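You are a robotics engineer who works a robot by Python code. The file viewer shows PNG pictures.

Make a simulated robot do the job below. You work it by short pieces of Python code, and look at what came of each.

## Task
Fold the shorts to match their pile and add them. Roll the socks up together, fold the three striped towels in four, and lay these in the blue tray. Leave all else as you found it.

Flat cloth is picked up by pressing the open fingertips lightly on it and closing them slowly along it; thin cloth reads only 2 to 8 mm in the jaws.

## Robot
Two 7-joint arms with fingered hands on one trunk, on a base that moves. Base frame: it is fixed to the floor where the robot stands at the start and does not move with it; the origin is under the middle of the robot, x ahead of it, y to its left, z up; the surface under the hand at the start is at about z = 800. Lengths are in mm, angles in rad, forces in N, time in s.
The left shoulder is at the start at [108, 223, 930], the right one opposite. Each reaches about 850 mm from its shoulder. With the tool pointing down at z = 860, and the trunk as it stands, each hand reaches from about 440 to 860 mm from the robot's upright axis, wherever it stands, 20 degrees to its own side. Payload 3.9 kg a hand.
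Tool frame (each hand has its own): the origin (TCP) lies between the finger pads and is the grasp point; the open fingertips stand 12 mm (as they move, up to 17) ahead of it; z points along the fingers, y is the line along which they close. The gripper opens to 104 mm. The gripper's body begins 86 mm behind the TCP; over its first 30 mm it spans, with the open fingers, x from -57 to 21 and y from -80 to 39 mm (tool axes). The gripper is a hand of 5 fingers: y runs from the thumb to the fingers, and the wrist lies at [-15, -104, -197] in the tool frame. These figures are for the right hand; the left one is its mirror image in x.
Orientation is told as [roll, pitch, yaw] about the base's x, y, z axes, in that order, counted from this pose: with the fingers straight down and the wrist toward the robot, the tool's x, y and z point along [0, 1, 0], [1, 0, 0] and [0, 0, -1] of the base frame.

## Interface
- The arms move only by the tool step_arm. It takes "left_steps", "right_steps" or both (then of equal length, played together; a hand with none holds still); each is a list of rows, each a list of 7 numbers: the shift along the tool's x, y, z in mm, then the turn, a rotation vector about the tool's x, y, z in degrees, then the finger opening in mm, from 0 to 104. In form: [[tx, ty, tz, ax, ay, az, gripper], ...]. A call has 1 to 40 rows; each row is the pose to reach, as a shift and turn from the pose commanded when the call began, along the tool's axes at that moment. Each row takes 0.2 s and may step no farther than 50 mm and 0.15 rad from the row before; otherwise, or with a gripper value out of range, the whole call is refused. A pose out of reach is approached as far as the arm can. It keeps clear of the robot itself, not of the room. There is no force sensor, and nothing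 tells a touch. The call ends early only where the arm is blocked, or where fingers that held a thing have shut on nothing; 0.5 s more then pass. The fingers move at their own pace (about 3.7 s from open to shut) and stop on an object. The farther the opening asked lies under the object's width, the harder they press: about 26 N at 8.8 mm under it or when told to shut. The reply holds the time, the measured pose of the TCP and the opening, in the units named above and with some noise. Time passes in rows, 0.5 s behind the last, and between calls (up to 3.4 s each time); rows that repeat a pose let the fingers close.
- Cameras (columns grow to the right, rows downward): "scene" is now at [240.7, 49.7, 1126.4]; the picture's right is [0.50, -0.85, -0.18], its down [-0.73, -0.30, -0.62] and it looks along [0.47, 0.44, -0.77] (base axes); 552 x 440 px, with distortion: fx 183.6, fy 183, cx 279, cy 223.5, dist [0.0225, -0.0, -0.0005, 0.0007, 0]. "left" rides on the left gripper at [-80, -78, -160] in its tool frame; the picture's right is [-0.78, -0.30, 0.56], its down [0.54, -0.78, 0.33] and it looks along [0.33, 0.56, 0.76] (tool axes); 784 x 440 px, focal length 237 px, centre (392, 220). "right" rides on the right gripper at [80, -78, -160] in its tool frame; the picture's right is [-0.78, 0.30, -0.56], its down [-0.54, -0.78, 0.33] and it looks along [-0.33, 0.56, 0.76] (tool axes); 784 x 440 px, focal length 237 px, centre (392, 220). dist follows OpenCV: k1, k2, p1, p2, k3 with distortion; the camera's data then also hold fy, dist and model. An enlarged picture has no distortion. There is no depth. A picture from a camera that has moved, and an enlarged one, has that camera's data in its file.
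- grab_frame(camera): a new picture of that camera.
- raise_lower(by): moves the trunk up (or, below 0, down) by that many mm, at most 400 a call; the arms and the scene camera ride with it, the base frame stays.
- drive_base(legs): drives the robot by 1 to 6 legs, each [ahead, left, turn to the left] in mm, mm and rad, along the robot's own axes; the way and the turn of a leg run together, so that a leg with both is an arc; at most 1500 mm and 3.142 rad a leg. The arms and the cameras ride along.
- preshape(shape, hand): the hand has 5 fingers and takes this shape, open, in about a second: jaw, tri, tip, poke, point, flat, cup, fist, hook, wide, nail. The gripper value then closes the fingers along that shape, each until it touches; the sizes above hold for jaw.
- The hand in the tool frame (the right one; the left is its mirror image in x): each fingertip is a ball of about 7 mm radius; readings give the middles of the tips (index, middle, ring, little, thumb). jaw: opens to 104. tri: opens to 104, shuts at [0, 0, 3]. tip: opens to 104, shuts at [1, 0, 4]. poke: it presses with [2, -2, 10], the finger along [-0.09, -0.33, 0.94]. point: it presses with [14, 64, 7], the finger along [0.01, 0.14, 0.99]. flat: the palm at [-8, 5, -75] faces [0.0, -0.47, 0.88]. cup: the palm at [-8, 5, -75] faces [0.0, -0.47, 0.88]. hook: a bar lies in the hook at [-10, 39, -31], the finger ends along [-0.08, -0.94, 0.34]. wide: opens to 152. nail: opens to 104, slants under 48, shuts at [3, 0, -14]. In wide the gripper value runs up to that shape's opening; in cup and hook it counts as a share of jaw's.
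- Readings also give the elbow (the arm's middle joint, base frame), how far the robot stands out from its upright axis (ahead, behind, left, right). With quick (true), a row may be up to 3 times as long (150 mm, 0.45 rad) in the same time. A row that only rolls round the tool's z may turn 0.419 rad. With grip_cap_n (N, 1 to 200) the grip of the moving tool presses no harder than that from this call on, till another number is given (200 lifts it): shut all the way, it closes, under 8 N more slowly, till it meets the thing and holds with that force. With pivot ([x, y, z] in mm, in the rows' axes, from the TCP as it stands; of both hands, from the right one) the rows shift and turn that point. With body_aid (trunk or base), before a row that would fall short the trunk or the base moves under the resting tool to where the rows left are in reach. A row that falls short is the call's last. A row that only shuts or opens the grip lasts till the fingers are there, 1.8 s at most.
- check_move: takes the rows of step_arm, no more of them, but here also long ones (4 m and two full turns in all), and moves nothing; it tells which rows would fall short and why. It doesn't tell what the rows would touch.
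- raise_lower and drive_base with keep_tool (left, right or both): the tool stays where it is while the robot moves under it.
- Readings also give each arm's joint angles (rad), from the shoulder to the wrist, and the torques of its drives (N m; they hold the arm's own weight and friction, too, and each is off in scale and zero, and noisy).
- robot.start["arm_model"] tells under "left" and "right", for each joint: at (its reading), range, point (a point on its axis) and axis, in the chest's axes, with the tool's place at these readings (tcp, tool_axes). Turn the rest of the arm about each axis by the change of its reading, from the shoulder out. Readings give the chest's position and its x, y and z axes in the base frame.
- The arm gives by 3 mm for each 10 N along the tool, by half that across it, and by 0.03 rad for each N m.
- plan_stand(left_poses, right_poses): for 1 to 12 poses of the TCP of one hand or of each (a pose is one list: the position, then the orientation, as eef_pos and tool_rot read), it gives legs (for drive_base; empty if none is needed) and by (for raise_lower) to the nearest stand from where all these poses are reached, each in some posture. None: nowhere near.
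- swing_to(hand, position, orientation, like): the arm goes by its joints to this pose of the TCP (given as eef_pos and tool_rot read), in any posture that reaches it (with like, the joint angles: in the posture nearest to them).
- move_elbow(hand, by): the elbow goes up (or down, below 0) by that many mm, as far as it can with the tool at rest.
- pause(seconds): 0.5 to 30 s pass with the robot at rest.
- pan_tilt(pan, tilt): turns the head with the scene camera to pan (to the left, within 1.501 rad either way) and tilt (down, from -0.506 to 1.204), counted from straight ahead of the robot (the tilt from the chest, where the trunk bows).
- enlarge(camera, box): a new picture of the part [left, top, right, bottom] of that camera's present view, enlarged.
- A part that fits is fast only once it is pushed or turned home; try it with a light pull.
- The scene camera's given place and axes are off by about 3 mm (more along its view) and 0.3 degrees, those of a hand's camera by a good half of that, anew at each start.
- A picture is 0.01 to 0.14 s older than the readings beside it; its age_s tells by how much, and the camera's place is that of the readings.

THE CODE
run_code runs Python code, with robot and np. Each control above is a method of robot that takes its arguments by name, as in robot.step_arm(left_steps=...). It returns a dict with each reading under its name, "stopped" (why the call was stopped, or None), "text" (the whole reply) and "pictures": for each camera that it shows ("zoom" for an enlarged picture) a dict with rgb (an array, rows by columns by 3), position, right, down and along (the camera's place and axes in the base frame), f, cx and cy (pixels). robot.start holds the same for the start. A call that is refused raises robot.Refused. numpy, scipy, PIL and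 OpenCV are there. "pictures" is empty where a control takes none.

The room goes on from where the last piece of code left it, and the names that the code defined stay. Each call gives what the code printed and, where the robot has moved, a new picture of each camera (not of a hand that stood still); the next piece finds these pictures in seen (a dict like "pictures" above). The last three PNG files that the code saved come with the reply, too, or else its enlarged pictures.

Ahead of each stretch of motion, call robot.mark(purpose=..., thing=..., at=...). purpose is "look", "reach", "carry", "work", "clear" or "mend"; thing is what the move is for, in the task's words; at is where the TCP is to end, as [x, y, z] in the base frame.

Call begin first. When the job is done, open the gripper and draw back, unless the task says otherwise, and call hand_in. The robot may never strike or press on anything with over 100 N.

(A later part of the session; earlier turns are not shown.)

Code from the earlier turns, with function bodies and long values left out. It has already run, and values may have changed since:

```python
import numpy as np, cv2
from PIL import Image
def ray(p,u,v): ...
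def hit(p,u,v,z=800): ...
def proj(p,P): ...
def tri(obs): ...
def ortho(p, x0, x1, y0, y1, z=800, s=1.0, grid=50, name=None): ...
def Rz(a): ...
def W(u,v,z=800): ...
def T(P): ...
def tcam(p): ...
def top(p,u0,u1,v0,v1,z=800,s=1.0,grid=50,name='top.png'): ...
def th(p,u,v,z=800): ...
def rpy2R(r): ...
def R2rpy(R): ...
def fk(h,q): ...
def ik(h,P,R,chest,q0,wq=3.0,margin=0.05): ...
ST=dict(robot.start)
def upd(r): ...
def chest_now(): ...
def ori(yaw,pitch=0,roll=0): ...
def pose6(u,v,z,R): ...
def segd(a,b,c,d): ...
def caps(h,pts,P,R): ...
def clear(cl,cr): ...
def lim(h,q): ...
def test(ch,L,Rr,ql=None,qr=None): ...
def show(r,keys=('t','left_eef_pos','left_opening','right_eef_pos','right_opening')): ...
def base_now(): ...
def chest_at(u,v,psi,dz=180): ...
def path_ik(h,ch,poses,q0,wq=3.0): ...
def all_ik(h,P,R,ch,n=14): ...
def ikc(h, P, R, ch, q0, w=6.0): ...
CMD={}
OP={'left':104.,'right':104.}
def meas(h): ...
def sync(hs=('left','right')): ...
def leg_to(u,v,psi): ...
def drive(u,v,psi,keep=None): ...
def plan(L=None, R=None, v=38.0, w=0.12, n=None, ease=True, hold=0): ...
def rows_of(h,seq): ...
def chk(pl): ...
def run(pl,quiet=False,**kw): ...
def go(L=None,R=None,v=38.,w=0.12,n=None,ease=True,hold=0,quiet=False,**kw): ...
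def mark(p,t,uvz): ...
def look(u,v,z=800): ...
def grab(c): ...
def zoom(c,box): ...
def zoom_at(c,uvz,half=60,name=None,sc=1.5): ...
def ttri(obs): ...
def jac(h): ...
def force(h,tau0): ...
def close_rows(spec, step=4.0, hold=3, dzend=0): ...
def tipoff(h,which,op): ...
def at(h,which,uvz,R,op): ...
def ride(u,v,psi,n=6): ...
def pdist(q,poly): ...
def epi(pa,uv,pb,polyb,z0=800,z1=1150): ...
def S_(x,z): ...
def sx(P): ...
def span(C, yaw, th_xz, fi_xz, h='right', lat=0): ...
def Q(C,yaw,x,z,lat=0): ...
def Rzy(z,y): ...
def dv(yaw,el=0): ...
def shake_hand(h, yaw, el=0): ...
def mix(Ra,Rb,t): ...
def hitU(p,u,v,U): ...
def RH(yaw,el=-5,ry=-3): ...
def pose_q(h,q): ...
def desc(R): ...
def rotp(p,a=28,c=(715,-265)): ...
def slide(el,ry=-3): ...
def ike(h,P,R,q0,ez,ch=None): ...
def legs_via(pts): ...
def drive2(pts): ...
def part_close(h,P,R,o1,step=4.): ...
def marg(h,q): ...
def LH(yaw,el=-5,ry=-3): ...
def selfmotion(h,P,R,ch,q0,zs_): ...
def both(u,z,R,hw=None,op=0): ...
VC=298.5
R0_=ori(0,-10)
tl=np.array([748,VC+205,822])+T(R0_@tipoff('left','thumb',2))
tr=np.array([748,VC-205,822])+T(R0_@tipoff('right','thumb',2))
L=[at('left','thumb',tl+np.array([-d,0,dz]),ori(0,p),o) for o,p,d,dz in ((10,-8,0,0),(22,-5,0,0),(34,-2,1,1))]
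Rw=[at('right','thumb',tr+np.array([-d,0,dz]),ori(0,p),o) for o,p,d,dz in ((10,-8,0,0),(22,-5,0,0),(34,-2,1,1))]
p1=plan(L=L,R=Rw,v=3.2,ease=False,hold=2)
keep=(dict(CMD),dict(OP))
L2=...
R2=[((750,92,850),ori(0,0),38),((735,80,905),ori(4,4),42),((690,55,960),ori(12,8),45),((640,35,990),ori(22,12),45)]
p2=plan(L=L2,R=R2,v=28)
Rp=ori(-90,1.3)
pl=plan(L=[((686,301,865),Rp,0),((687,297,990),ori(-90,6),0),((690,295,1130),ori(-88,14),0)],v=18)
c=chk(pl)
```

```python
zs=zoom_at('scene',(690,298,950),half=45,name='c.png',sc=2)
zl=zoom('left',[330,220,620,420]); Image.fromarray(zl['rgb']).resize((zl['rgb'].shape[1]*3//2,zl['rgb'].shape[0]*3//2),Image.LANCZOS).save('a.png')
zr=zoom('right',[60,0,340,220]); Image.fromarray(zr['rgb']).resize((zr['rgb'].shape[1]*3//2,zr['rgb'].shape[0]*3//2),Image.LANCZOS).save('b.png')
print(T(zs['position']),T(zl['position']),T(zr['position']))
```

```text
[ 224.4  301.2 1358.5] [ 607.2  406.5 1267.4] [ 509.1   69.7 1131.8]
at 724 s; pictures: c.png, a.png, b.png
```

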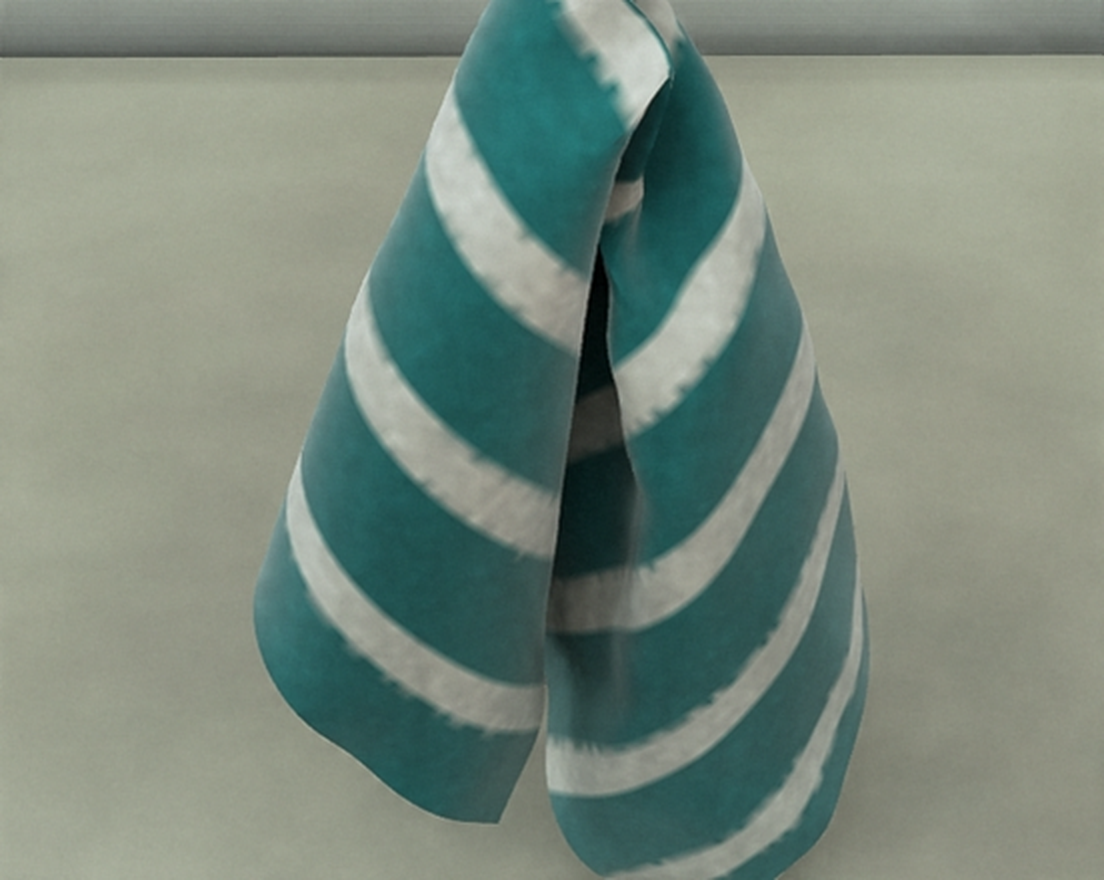

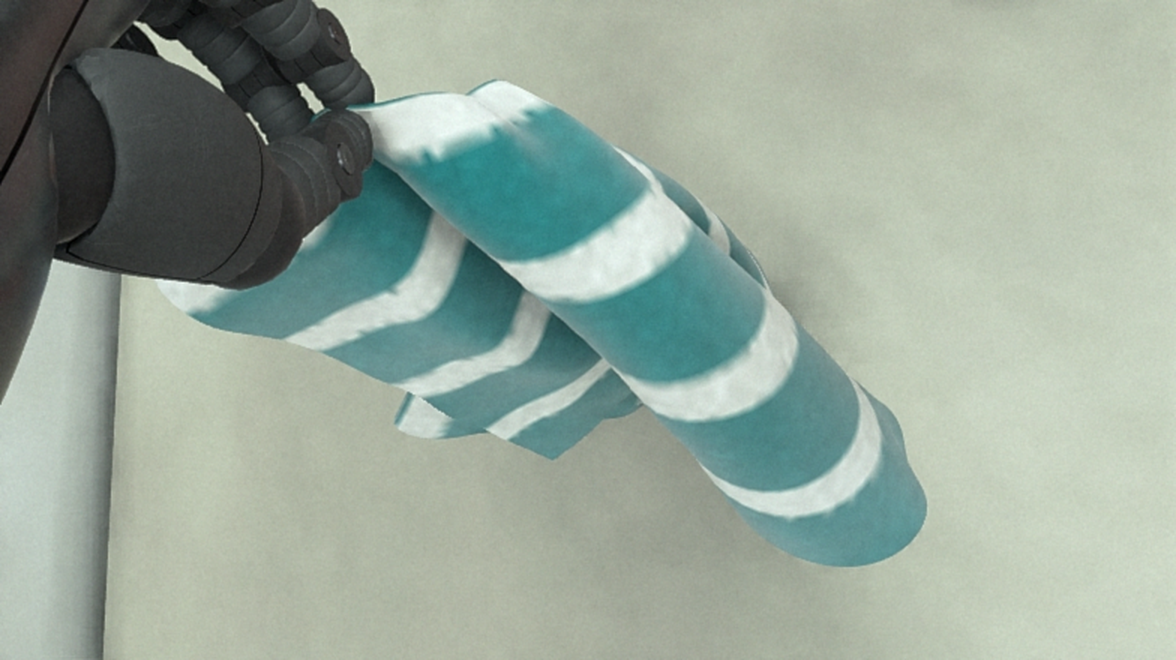

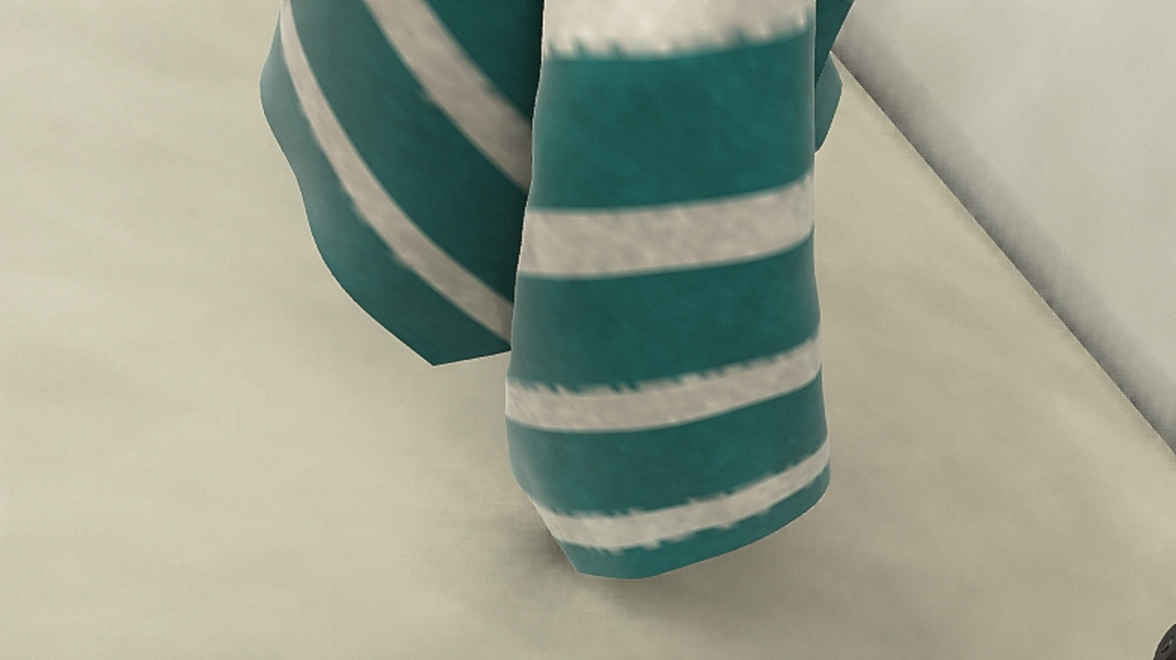

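```python
print('left half tip',ttri([(zs,498/2,823/2),(zr,435/1.5,364/1.5)]))
print('left half bulge',ttri([(zs,255/2,610/2),(zr,261/1.5,90/1.5),(zl,880/1.5,562/1.5)]))
zs2=zoom_at('scene',(660,280,850),half=30,name='c.png',sc=2)
print(th(zr,600/1.5,576/1.5,805),th(zr,600/1.5,576/1.5,850),th(zr,600/1.5,576/1.5,880))
for z in (870,900,930): print(z,th(zl,553/1.5,459/1.5,z))
```

```text
left half tip (array([638.5, 316. , 856.5]), array([1.2, 1.2]))
left half bulge (array([642.3, 376.9, 919.9]), array([12.1, 14.6,  3.2]))
[655.2 244.7 805. ] [635.1 220.6 850. ] [621.7 204.6 880. ]
870 [758.4 309.  870. ]
900 [747.  316.4 900. ]
930 [735.6 323.7 930. ]
at 724 s; pictures: c.png
```

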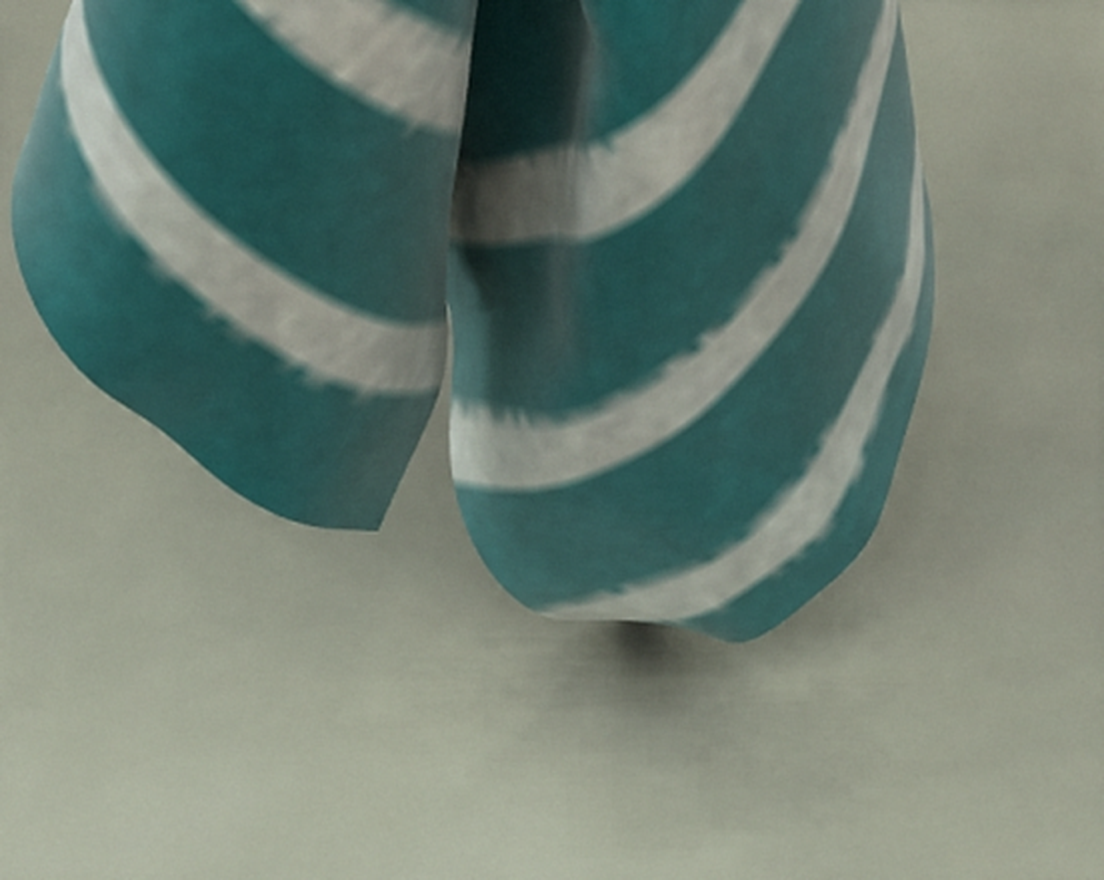

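```python
L=[((700,300,1200),ori(-75,24),0),((712,305,1280),ori(-58,36),0),((720,310,1340),ori(-42,44),0)]
Rw=[((650,60,1000),RH(88,-45),44),((640,120,1010),RH(75,-20),40),((625,185,1015),RH(55,-8),36)]
pl=plan(L=L,R=Rw,v=24,w=0.11); c=chk(pl)
if 'short' not in c['text']:
    mark('mend','teal striped towel',(625,185,1015)); run(pl)
    look(720,302,1080)
    zs=zoom_at('scene',(715,305,1110),half=70,name='b.png',sc=2)
    pr=grab('right'); Image.fromarray(pr['rgb']).resize((1568,880),Image.LANCZOS).save('a.png')
```

```text
CHECK: every row is in reach
left fingertips at the last pose, as now bent (base frame): [[551.0, 555.0, 1345.0], [554.0, 573.0, 1345.0], [557.0, 590.0, 1344.0], [555.0, 606.0, 1354.0], [542.0, 563.0, 1339.0]]
right fingertips at the last pose, as now bent (base frame): [[533.0, 412.0, 1019.0], [533.0, 410.0, 1003.0], [531.0, 404.0, 986.0], [528.0, 390.0, 973.0], [475.0, 423.0, 1017.0]]
t=728.5 | L [ 719.6  310.7 1340.1] op 6.3 | R [ 624.7  186.5 1015.5] op 36.3
    left meas-cmd [-0.4  0.7  0.1] rot [-0.1 -0.1 -0.3] q [1.84, 0.422, -0.949, 1.358, 1.281, -0.911, 0.26] elbow [ 434.4  646.2 1210. ]
    right meas-cmd [-0.3  1.5  0.5] rot [-0.1 -0.1 -0.1] q [0.574, 0.841, -0.714, 2.269, -0.028, -0.866, 2.506] elbow [ 263.8 -154.3  945. ]
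at 731 s; pictures: scene, right, left, b.png, a.png
```

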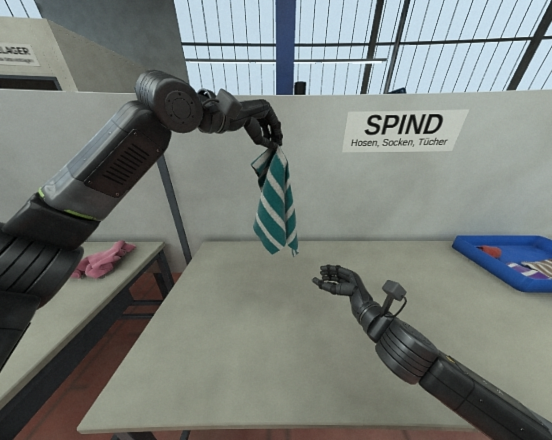

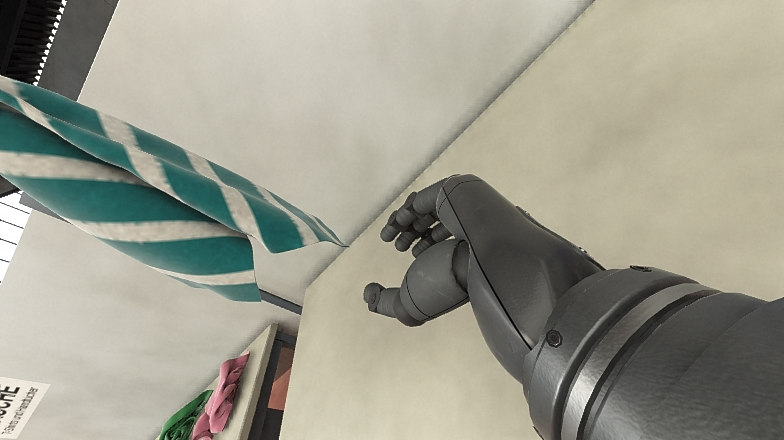

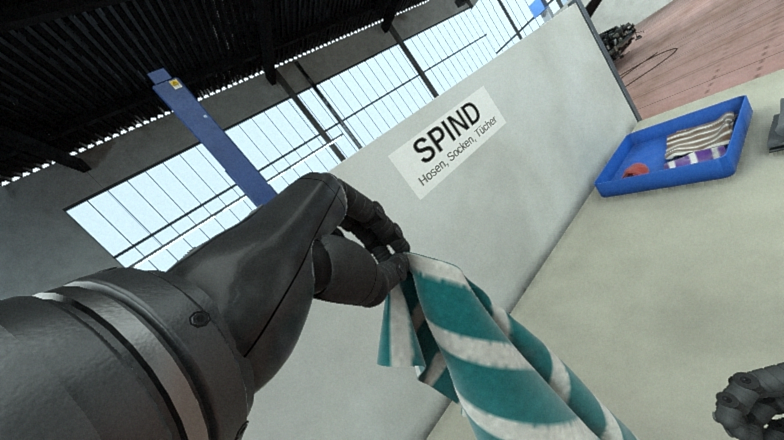

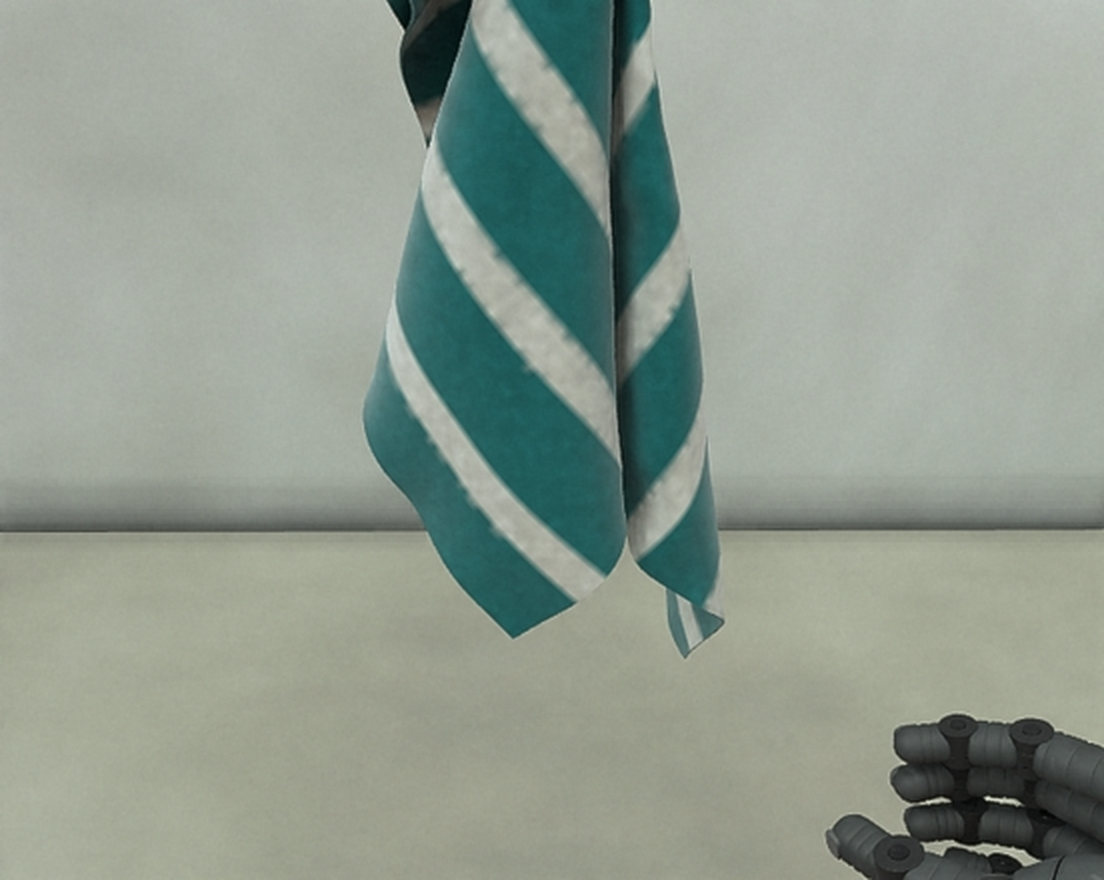

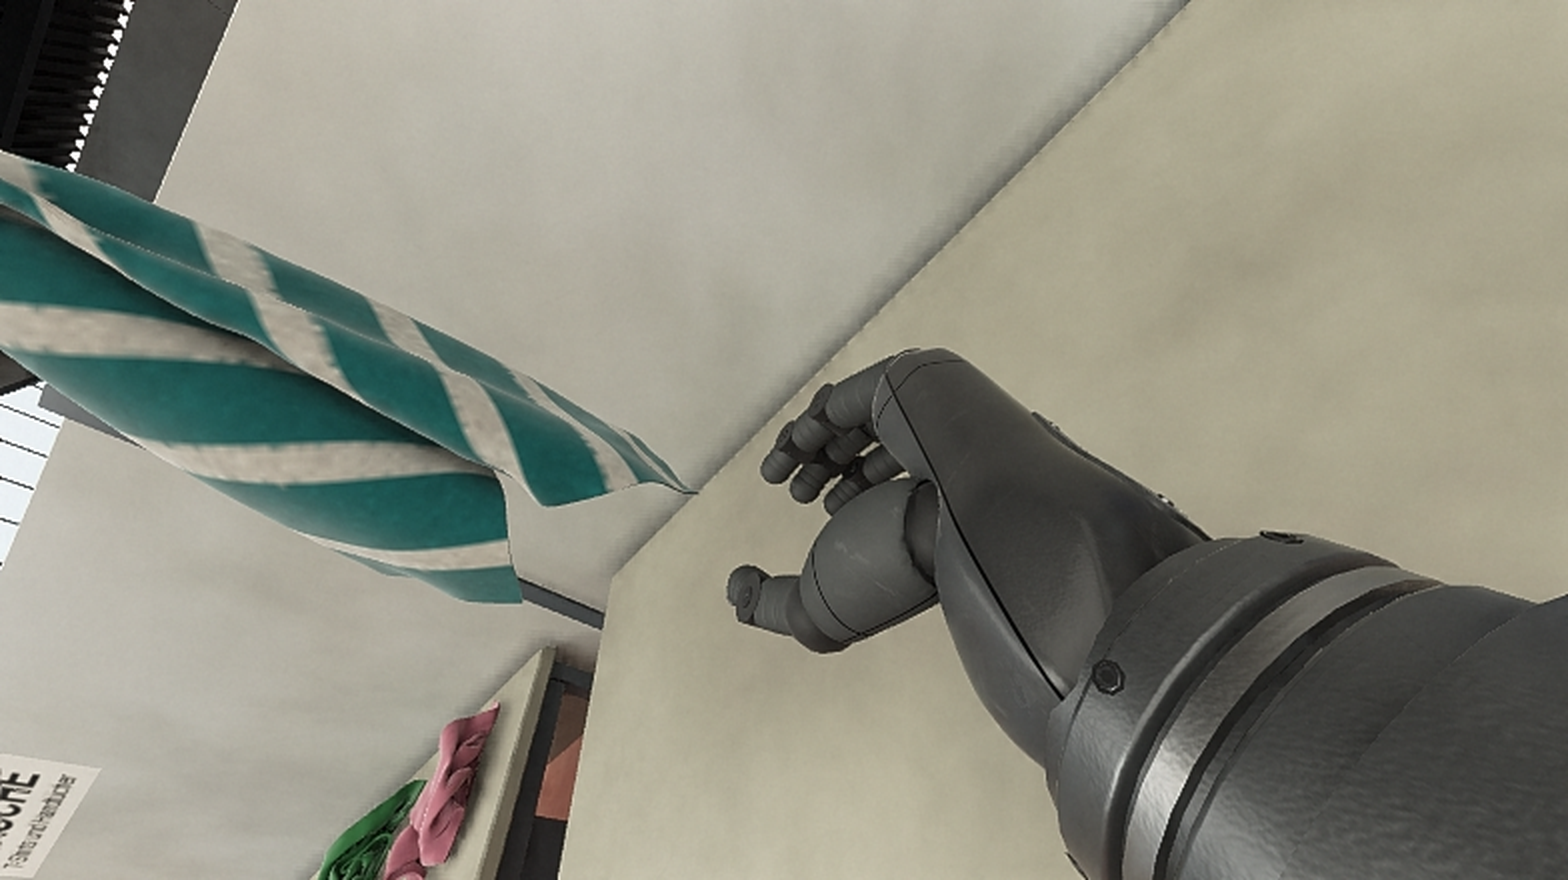

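```python
zs=zoom_at('scene',(720,265,1035),half=20,name='b.png',sc=2)
zr=zoom('right',[250,190,370,280]); Image.fromarray(zr['rgb']).resize((zr['rgb'].shape[1]*2,zr['rgb'].shape[0]*2),Image.LANCZOS).save('a.png')
```

```text
at 731 s; pictures: b.png, a.png
```

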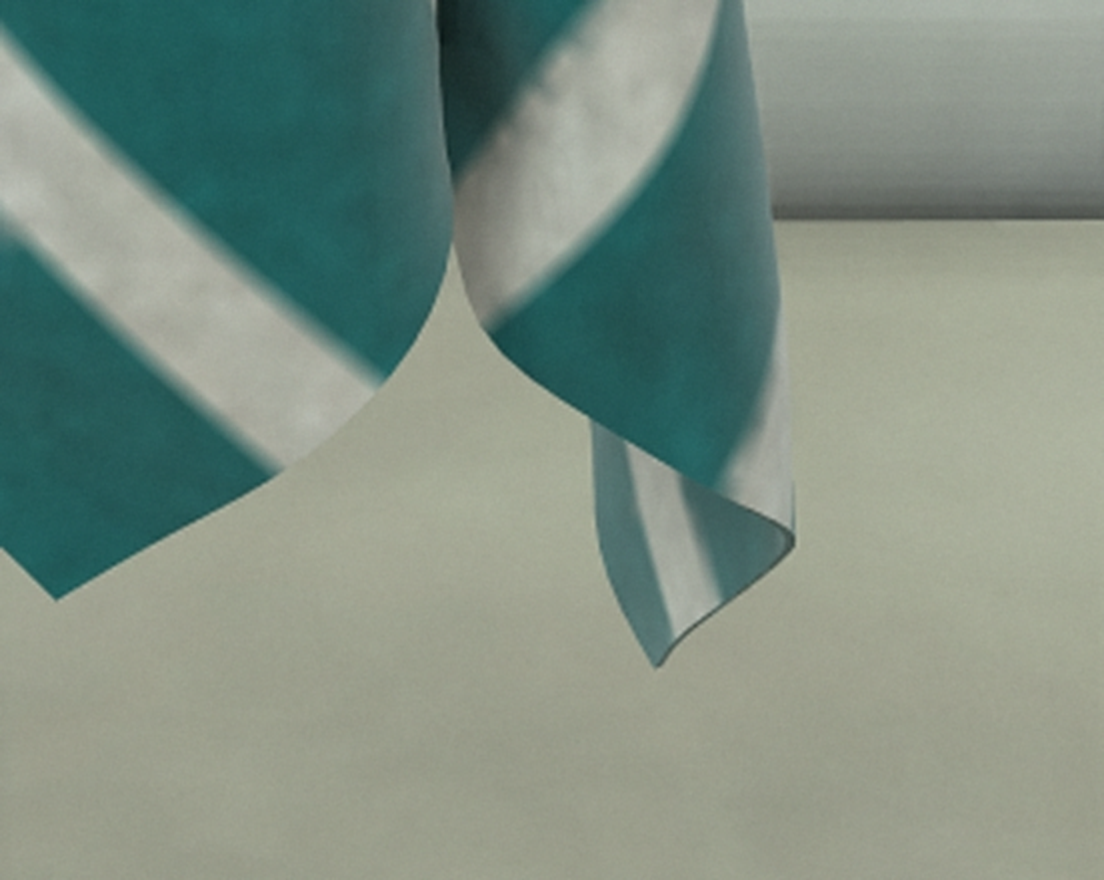

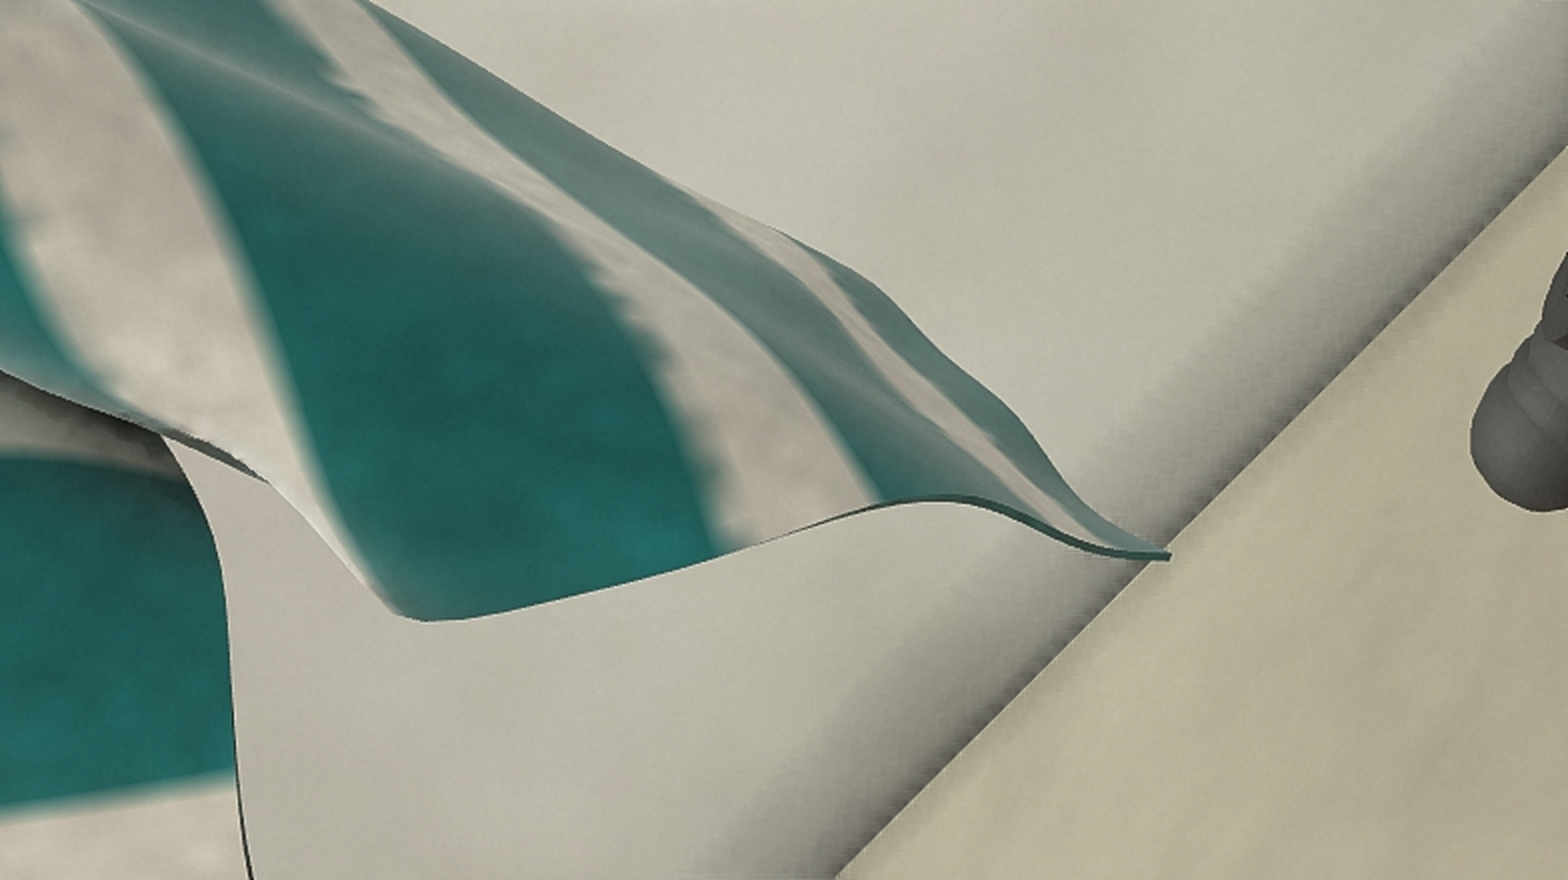

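```python
D,e=ttri([(zs,656/2,668/2),(zr,1168/2,556/2)]); print('D',D,e)
W9,e=ttri([(zs,722/2,602/2),(zr,1062/2,537/2)]); print('w9 hi',W9,e)
W8,e=ttri([(zs,792/2,535/2),(zr,885/2,505/2)]); print('w8 lo',W8,e)
W8b,e=ttri([(zs,718/2,488/2),(zr,718/2,556/2)]); print('w8 hi',W8b,e)
print('hem',ttri([(zs,597/2,530/2),(zr,1015/2,412/2)]))
zE=zoom_at('scene',(700,315,1060),half=45); 
print('E',ttri([(zs,56/2,600/2),(pr,521/2,602/2)]))
```

```text
D [ 727.   250.9 1000.1] [1.2 1.2]
w9 hi [ 709.8  245.6 1021.4] [0. 0.]
w8 lo [ 687.9  240.7 1047.5] [0.6 0.6]
w8 hi [ 679.3  250.1 1059.8] [0.5 0.5]
hem (array([ 738.1,  255.3, 1019.3]), array([7.2, 7.2]))
E (array([ 663. ,  320.6, 1058.4]), array([1.5, 1.5]))
at 731 s; pictures: 1085_zoom.png
```

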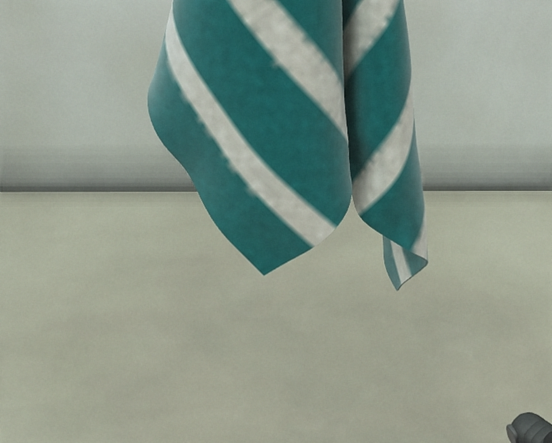

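```python
ch=chest_now(); qr=np.array(ST['right_joint angles'])
for dz in (0,70):
    print(dz); selfmotion('right',W(722,250,1024+dz),RH(28,22),ch,qr,[830,870,910,950])
    selfmotion('right',W(670,222,1000+dz),RH(28,22),ch,qr,[830,870,910])
Rh=RH(28,22)
pl=plan(L=[((720,310,1380),None,0),((720,310,1410),None,0)],R=[((640,195,1045),RH(42,8),35),((668,222,1068),Rh,34)],v=18,w=0.09); c=chk(pl)
```

```text
0
830 3.8 [ 0.3 -0.3 -0.3  1.6 -1.5 -0.5  3. ] [239.4 177.9 840.5]
870 4.0 [ 0.3 -0.4 -0.2  1.6 -1.6 -0.3  3. ] [229.2 209.9 850. ]
910 4.0 [ 0.3 -0.4 -0.2  1.6 -1.6 -0.3  3. ] [229.7 209.9 850.1]
950 4.2 [ 0.3 -0.4 -0.2  1.6 -1.6 -0.3  3. ] [230.2 209.9 850.3]
830 4.8 [ 0.1 -0.3 -0.2  1.8 -1.6 -0.3  3. ] [176.3 184.1 828.2]
870 5.4 [ 0.1 -0.4 -0.1  1.8 -1.6 -0.2  3. ] [170.8 209.4 837.6]
910 5.4 [ 0.1 -0.4 -0.1  1.8 -1.6 -0.2  3. ] [170.9 209.4 837.6]
70
830 0.4 [ 0.5 -0.2 -0.4  1.8 -1.2 -0.7  2.7] [282.8 146.8 849.6]
870 0.0 [ 0.6  0.1 -0.7  1.8 -1.1 -1.   2.9] [330.2  63.4 870. ]
910 1.7 [ 0.7  0.2 -0.8  1.8 -1.  -1.1  3. ] [347.5  39.3 885.8]
950 4.2 [ 0.7  0.2 -0.8  1.8 -1.  -1.1  3. ] [351.8  34.4 890.3]
830 0.0 [ 0.4  0.1 -0.6  1.9 -1.1 -0.8  2.8] [256.5  72.9 830. ]
870 0.7 [ 0.6  0.3 -0.8  1.9 -1.1 -1.1  3. ] [302.4   6.3 860.8]
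910 3.3 [ 0.6  0.3 -0.8  2.  -1.  -1.1  3. ] [307.8   0.9 865.6]
CHECK: every row is in reach
left fingertips at the last pose, as now bent (base frame): [[551.0, 555.0, 1415.0], [554.0, 573.0, 1415.0], [557.0, 590.0, 1414.0], [555.0, 606.0, 1424.0], [542.0, 563.0, 1409.0]]
right fingertips at the last pose, as now bent (base frame): [[550.0, 450.0, 1075.0], [553.0, 456.0, 1059.0], [555.0, 458.0, 1042.0], [553.0, 453.0, 1023.0], [510.0, 484.0, 1071.0]]
at 731 s; pictures: scene
```

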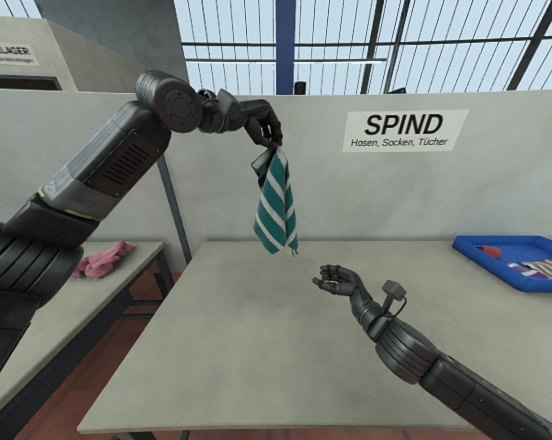

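```python
mark('mend','teal striped towel',(668,222,1068)); run(pl)
zs=zoom_at('scene',(720,265,1105),half=22,name='b.png',sc=2)
zr=zoom('right',[290,210,410,300]); Image.fromarray(zr['rgb']).resize((zr['rgb'].shape[1]*2,zr['rgb'].shape[0]*2),Image.LANCZOS).save('a.png')
print(proj(zs,W(727,251,1070))*2,proj(zr,W(727,251,1070))*2)
```

```text
t=734.0 | L [ 719.5  310.4 1409.8] op 6.3 | R [ 667.8  223.9 1068.3] op 33.6
    left meas-cmd [-0.5  0.4 -0.2] rot [-0.1  0.   0.1] q [2.004, 0.321, -0.937, 1.117, 1.374, -0.984, 0.159] elbow [ 428.3  616.2 1260. ]
    right meas-cmd [-0.2  1.9  0.3] rot [-0.2  0.1  0.1] q [0.377, 0.058, -0.562, 1.963, -1.131, -0.841, 2.834] elbow [254.2  73.2 829. ]
[[652.1 673.5]] [[1024.8  694.9]]
at 735 s; pictures: scene, right, left, b.png, a.png
```

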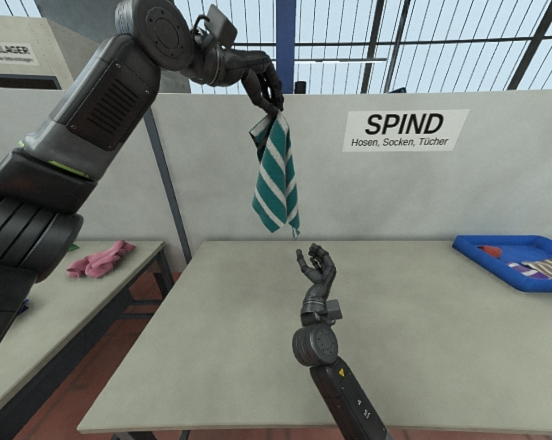

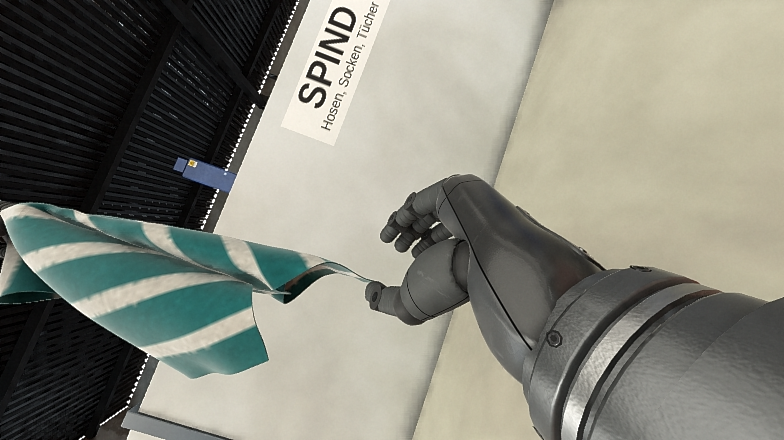

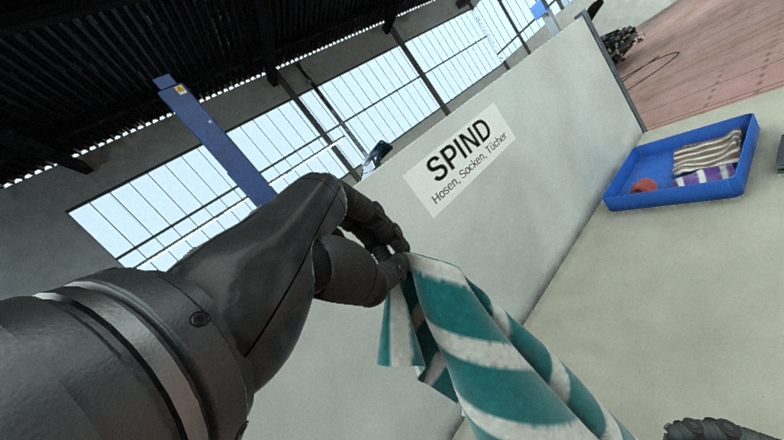

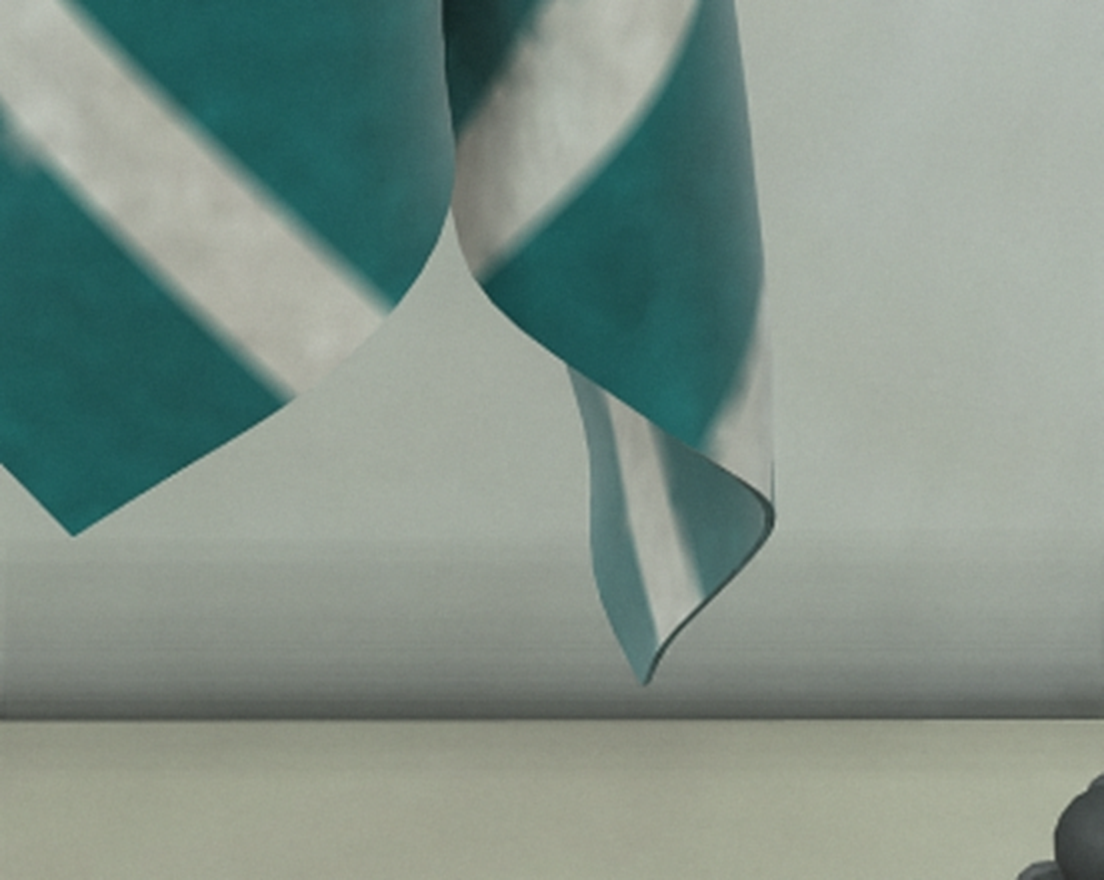

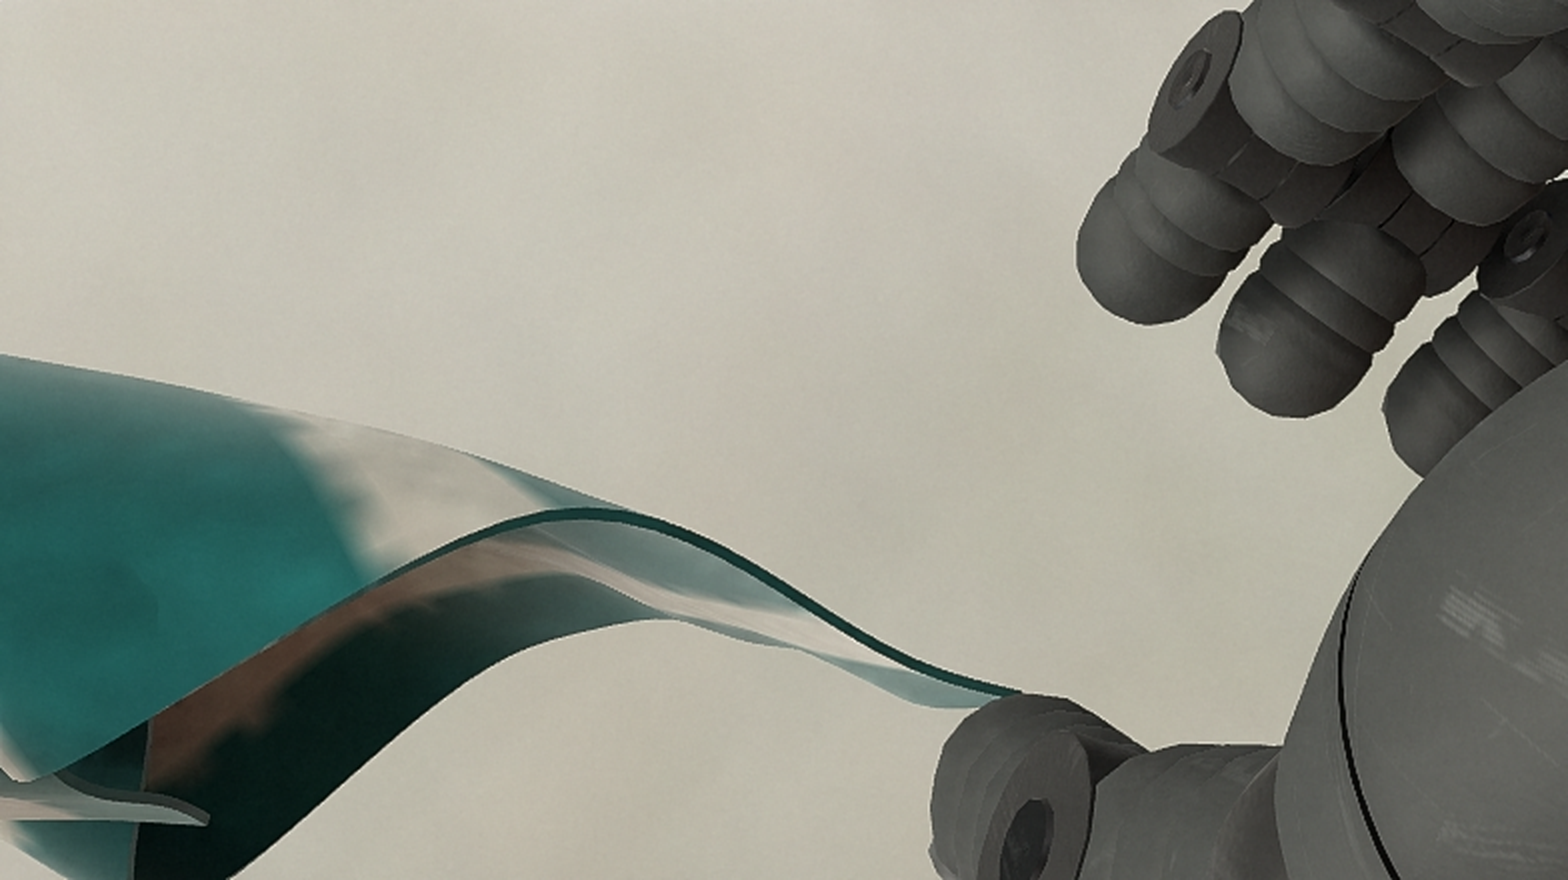

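```python
G=(722,248.5,1093)
pl=plan(R=[(G,Rh,32)],v=14); c=chk(pl)
if 'short' not in c['text']:
    mark('mend','teal striped towel',G); r=run(pl)
    zs=zoom_at('scene',(720,255,1100),half=22,name='b.png',sc=2)
    zr=zoom('right',[320,190,460,330]); Image.fromarray(zr['rgb']).resize((zr['rgb'].shape[1]*3//2,zr['rgb'].shape[0]*3//2),Image.LANCZOS).save('a.png')
```

```text
CHECK: every row is in reach
right fingertips at the last pose, as now bent (base frame): [[588.0, 496.0, 1100.0], [592.0, 502.0, 1084.0], [594.0, 504.0, 1067.0], [591.0, 499.0, 1048.0], [551.0, 528.0, 1096.0]]
t=737.3 | L [ 719.4  310.6 1410.3] op 6.3 | R [ 721.9  249.9 1093.7] op 31.9
    right meas-cmd [-0.1  1.4  0.7] rot [-0.2  0.1  0.1] q [0.552, -0.031, -0.548, 1.768, -1.108, -0.831, 2.829] elbow [306.2 101.3 854. ]
at 737 s; pictures: scene, right, b.png, a.png
```

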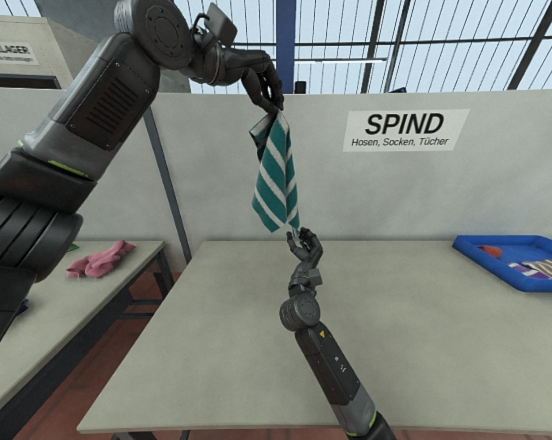

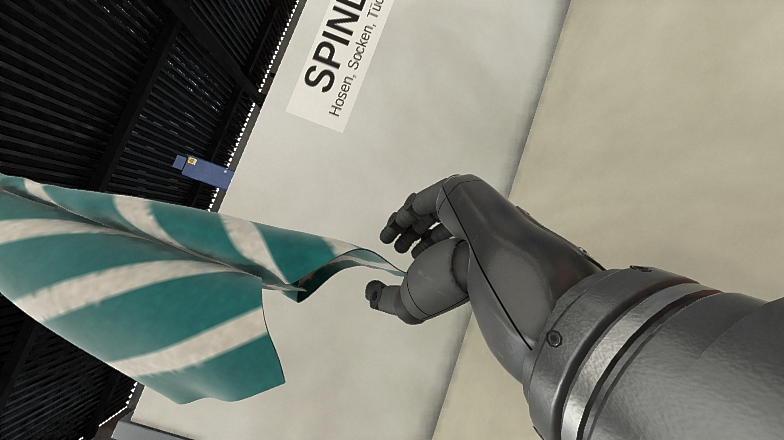

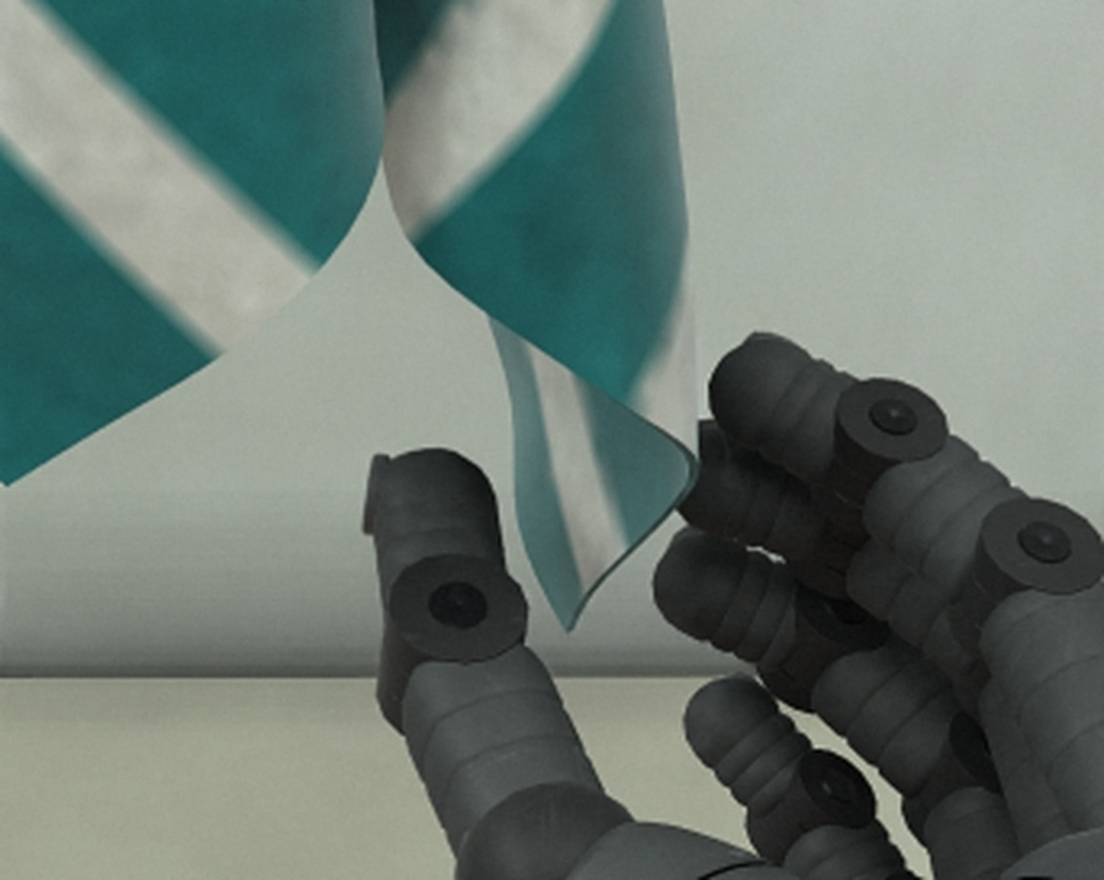

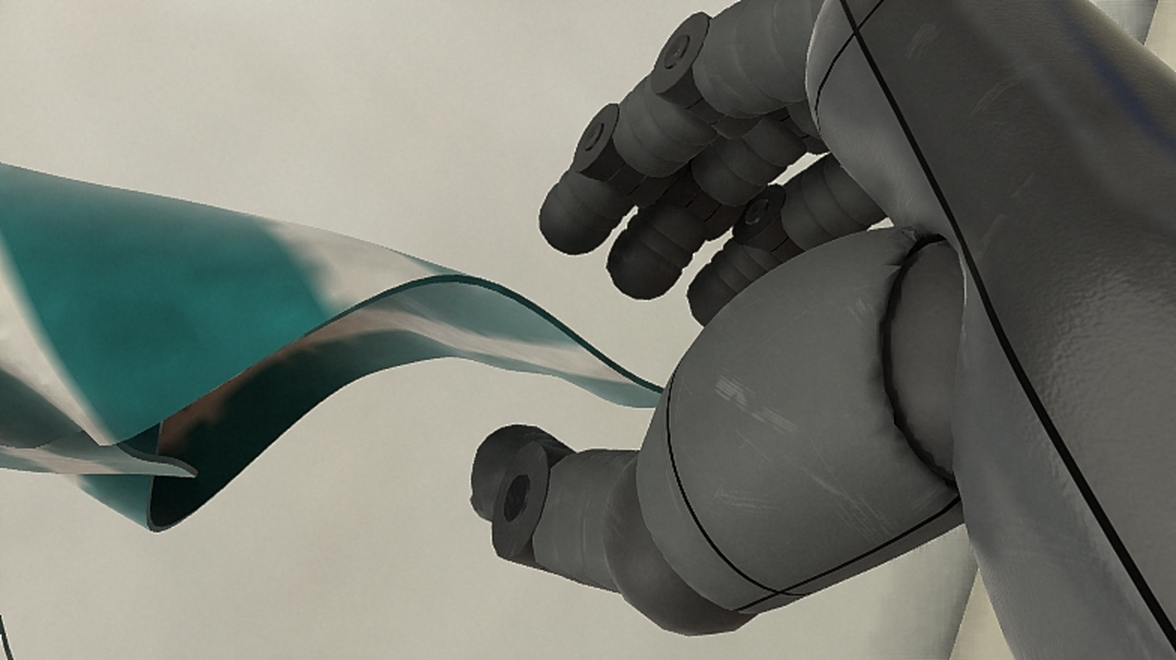

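```python
r=run(close_rows({'right':(G,G,Rh)},step=6,hold=3))
if ST['right_opening']>3:
    Rt=ori(15,50)
    L=[((722,375,1360),ori(-42,44),0),((730,435,1290),ori(-40,43),0),((745,440,1210),ori(-40,41),0),((755,410,1150),ori(-40,40),0)]
    Rw=[((715,215,1140),mix(Rh,Rt,.3),0),((705,185,1210),mix(Rh,Rt,.68),0),((695,185,1300),Rt,0),((690,200,1365),Rt,0)]
    pl=plan(L=L,R=Rw,v=26,w=0.11); c=chk(pl)
    print([int(np.linalg.norm(a[0]-b[0])) for a,b in zip(pl['left'],pl['right'])])
    if 'short' not in c['text']:
        mark('mend','teal striped towel',(690,200,1365)); run(pl)
        zs=zoom_at('scene',(720,310,1130),half=120,name='b.png',sc=2)
```

```text
t=742.1 | L [ 719.5  310.3 1410.2] op 6.3 | R [ 721.7  250.  1093.6] op 0.2
    right meas-cmd [-0.3  1.5  0.6] rot [-0.2  0.1  0.1] q [0.552, -0.031, -0.548, 1.768, -1.107, -0.831, 2.829] elbow [306.2 101.3 854. ]
at 743 s; pictures: scene, right
```

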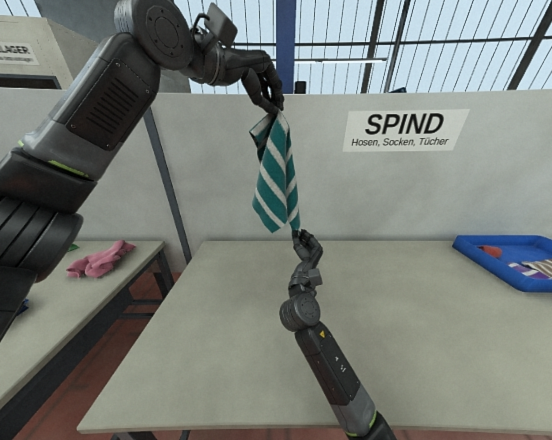

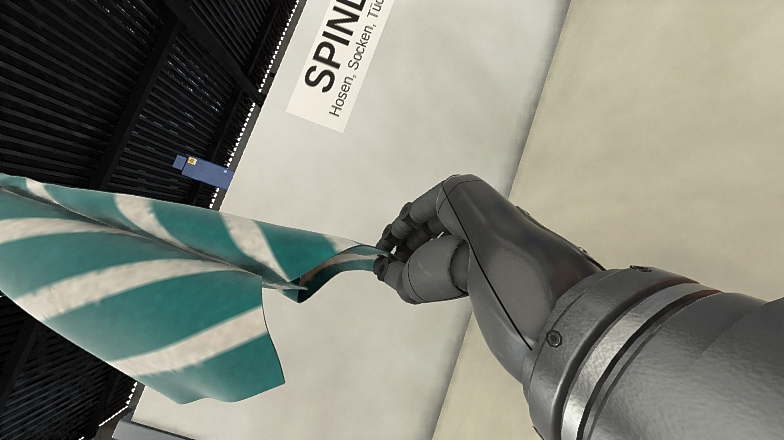

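```python
print(ST['right_fingertips'])
zs=zoom_at('scene',(720,255,1100),half=16,name='b.png',sc=2)
zr=zoom('right',[340,220,430,300]); Image.fromarray(zr['rgb']).resize((zr['rgb'].shape[1]*3//2,zr['rgb'].shape[0]*3//2),Image.LANCZOS).save('a.png')
```

```text
[[5.8, 8.8, 2.9], [-11.2, 5.0, 3.4], [-28.1, 1.7, 1.2], [-42.1, 4.1, -11.9], [2.0, -3.8, 1.8]]
at 744 s; pictures: b.png, a.png
```

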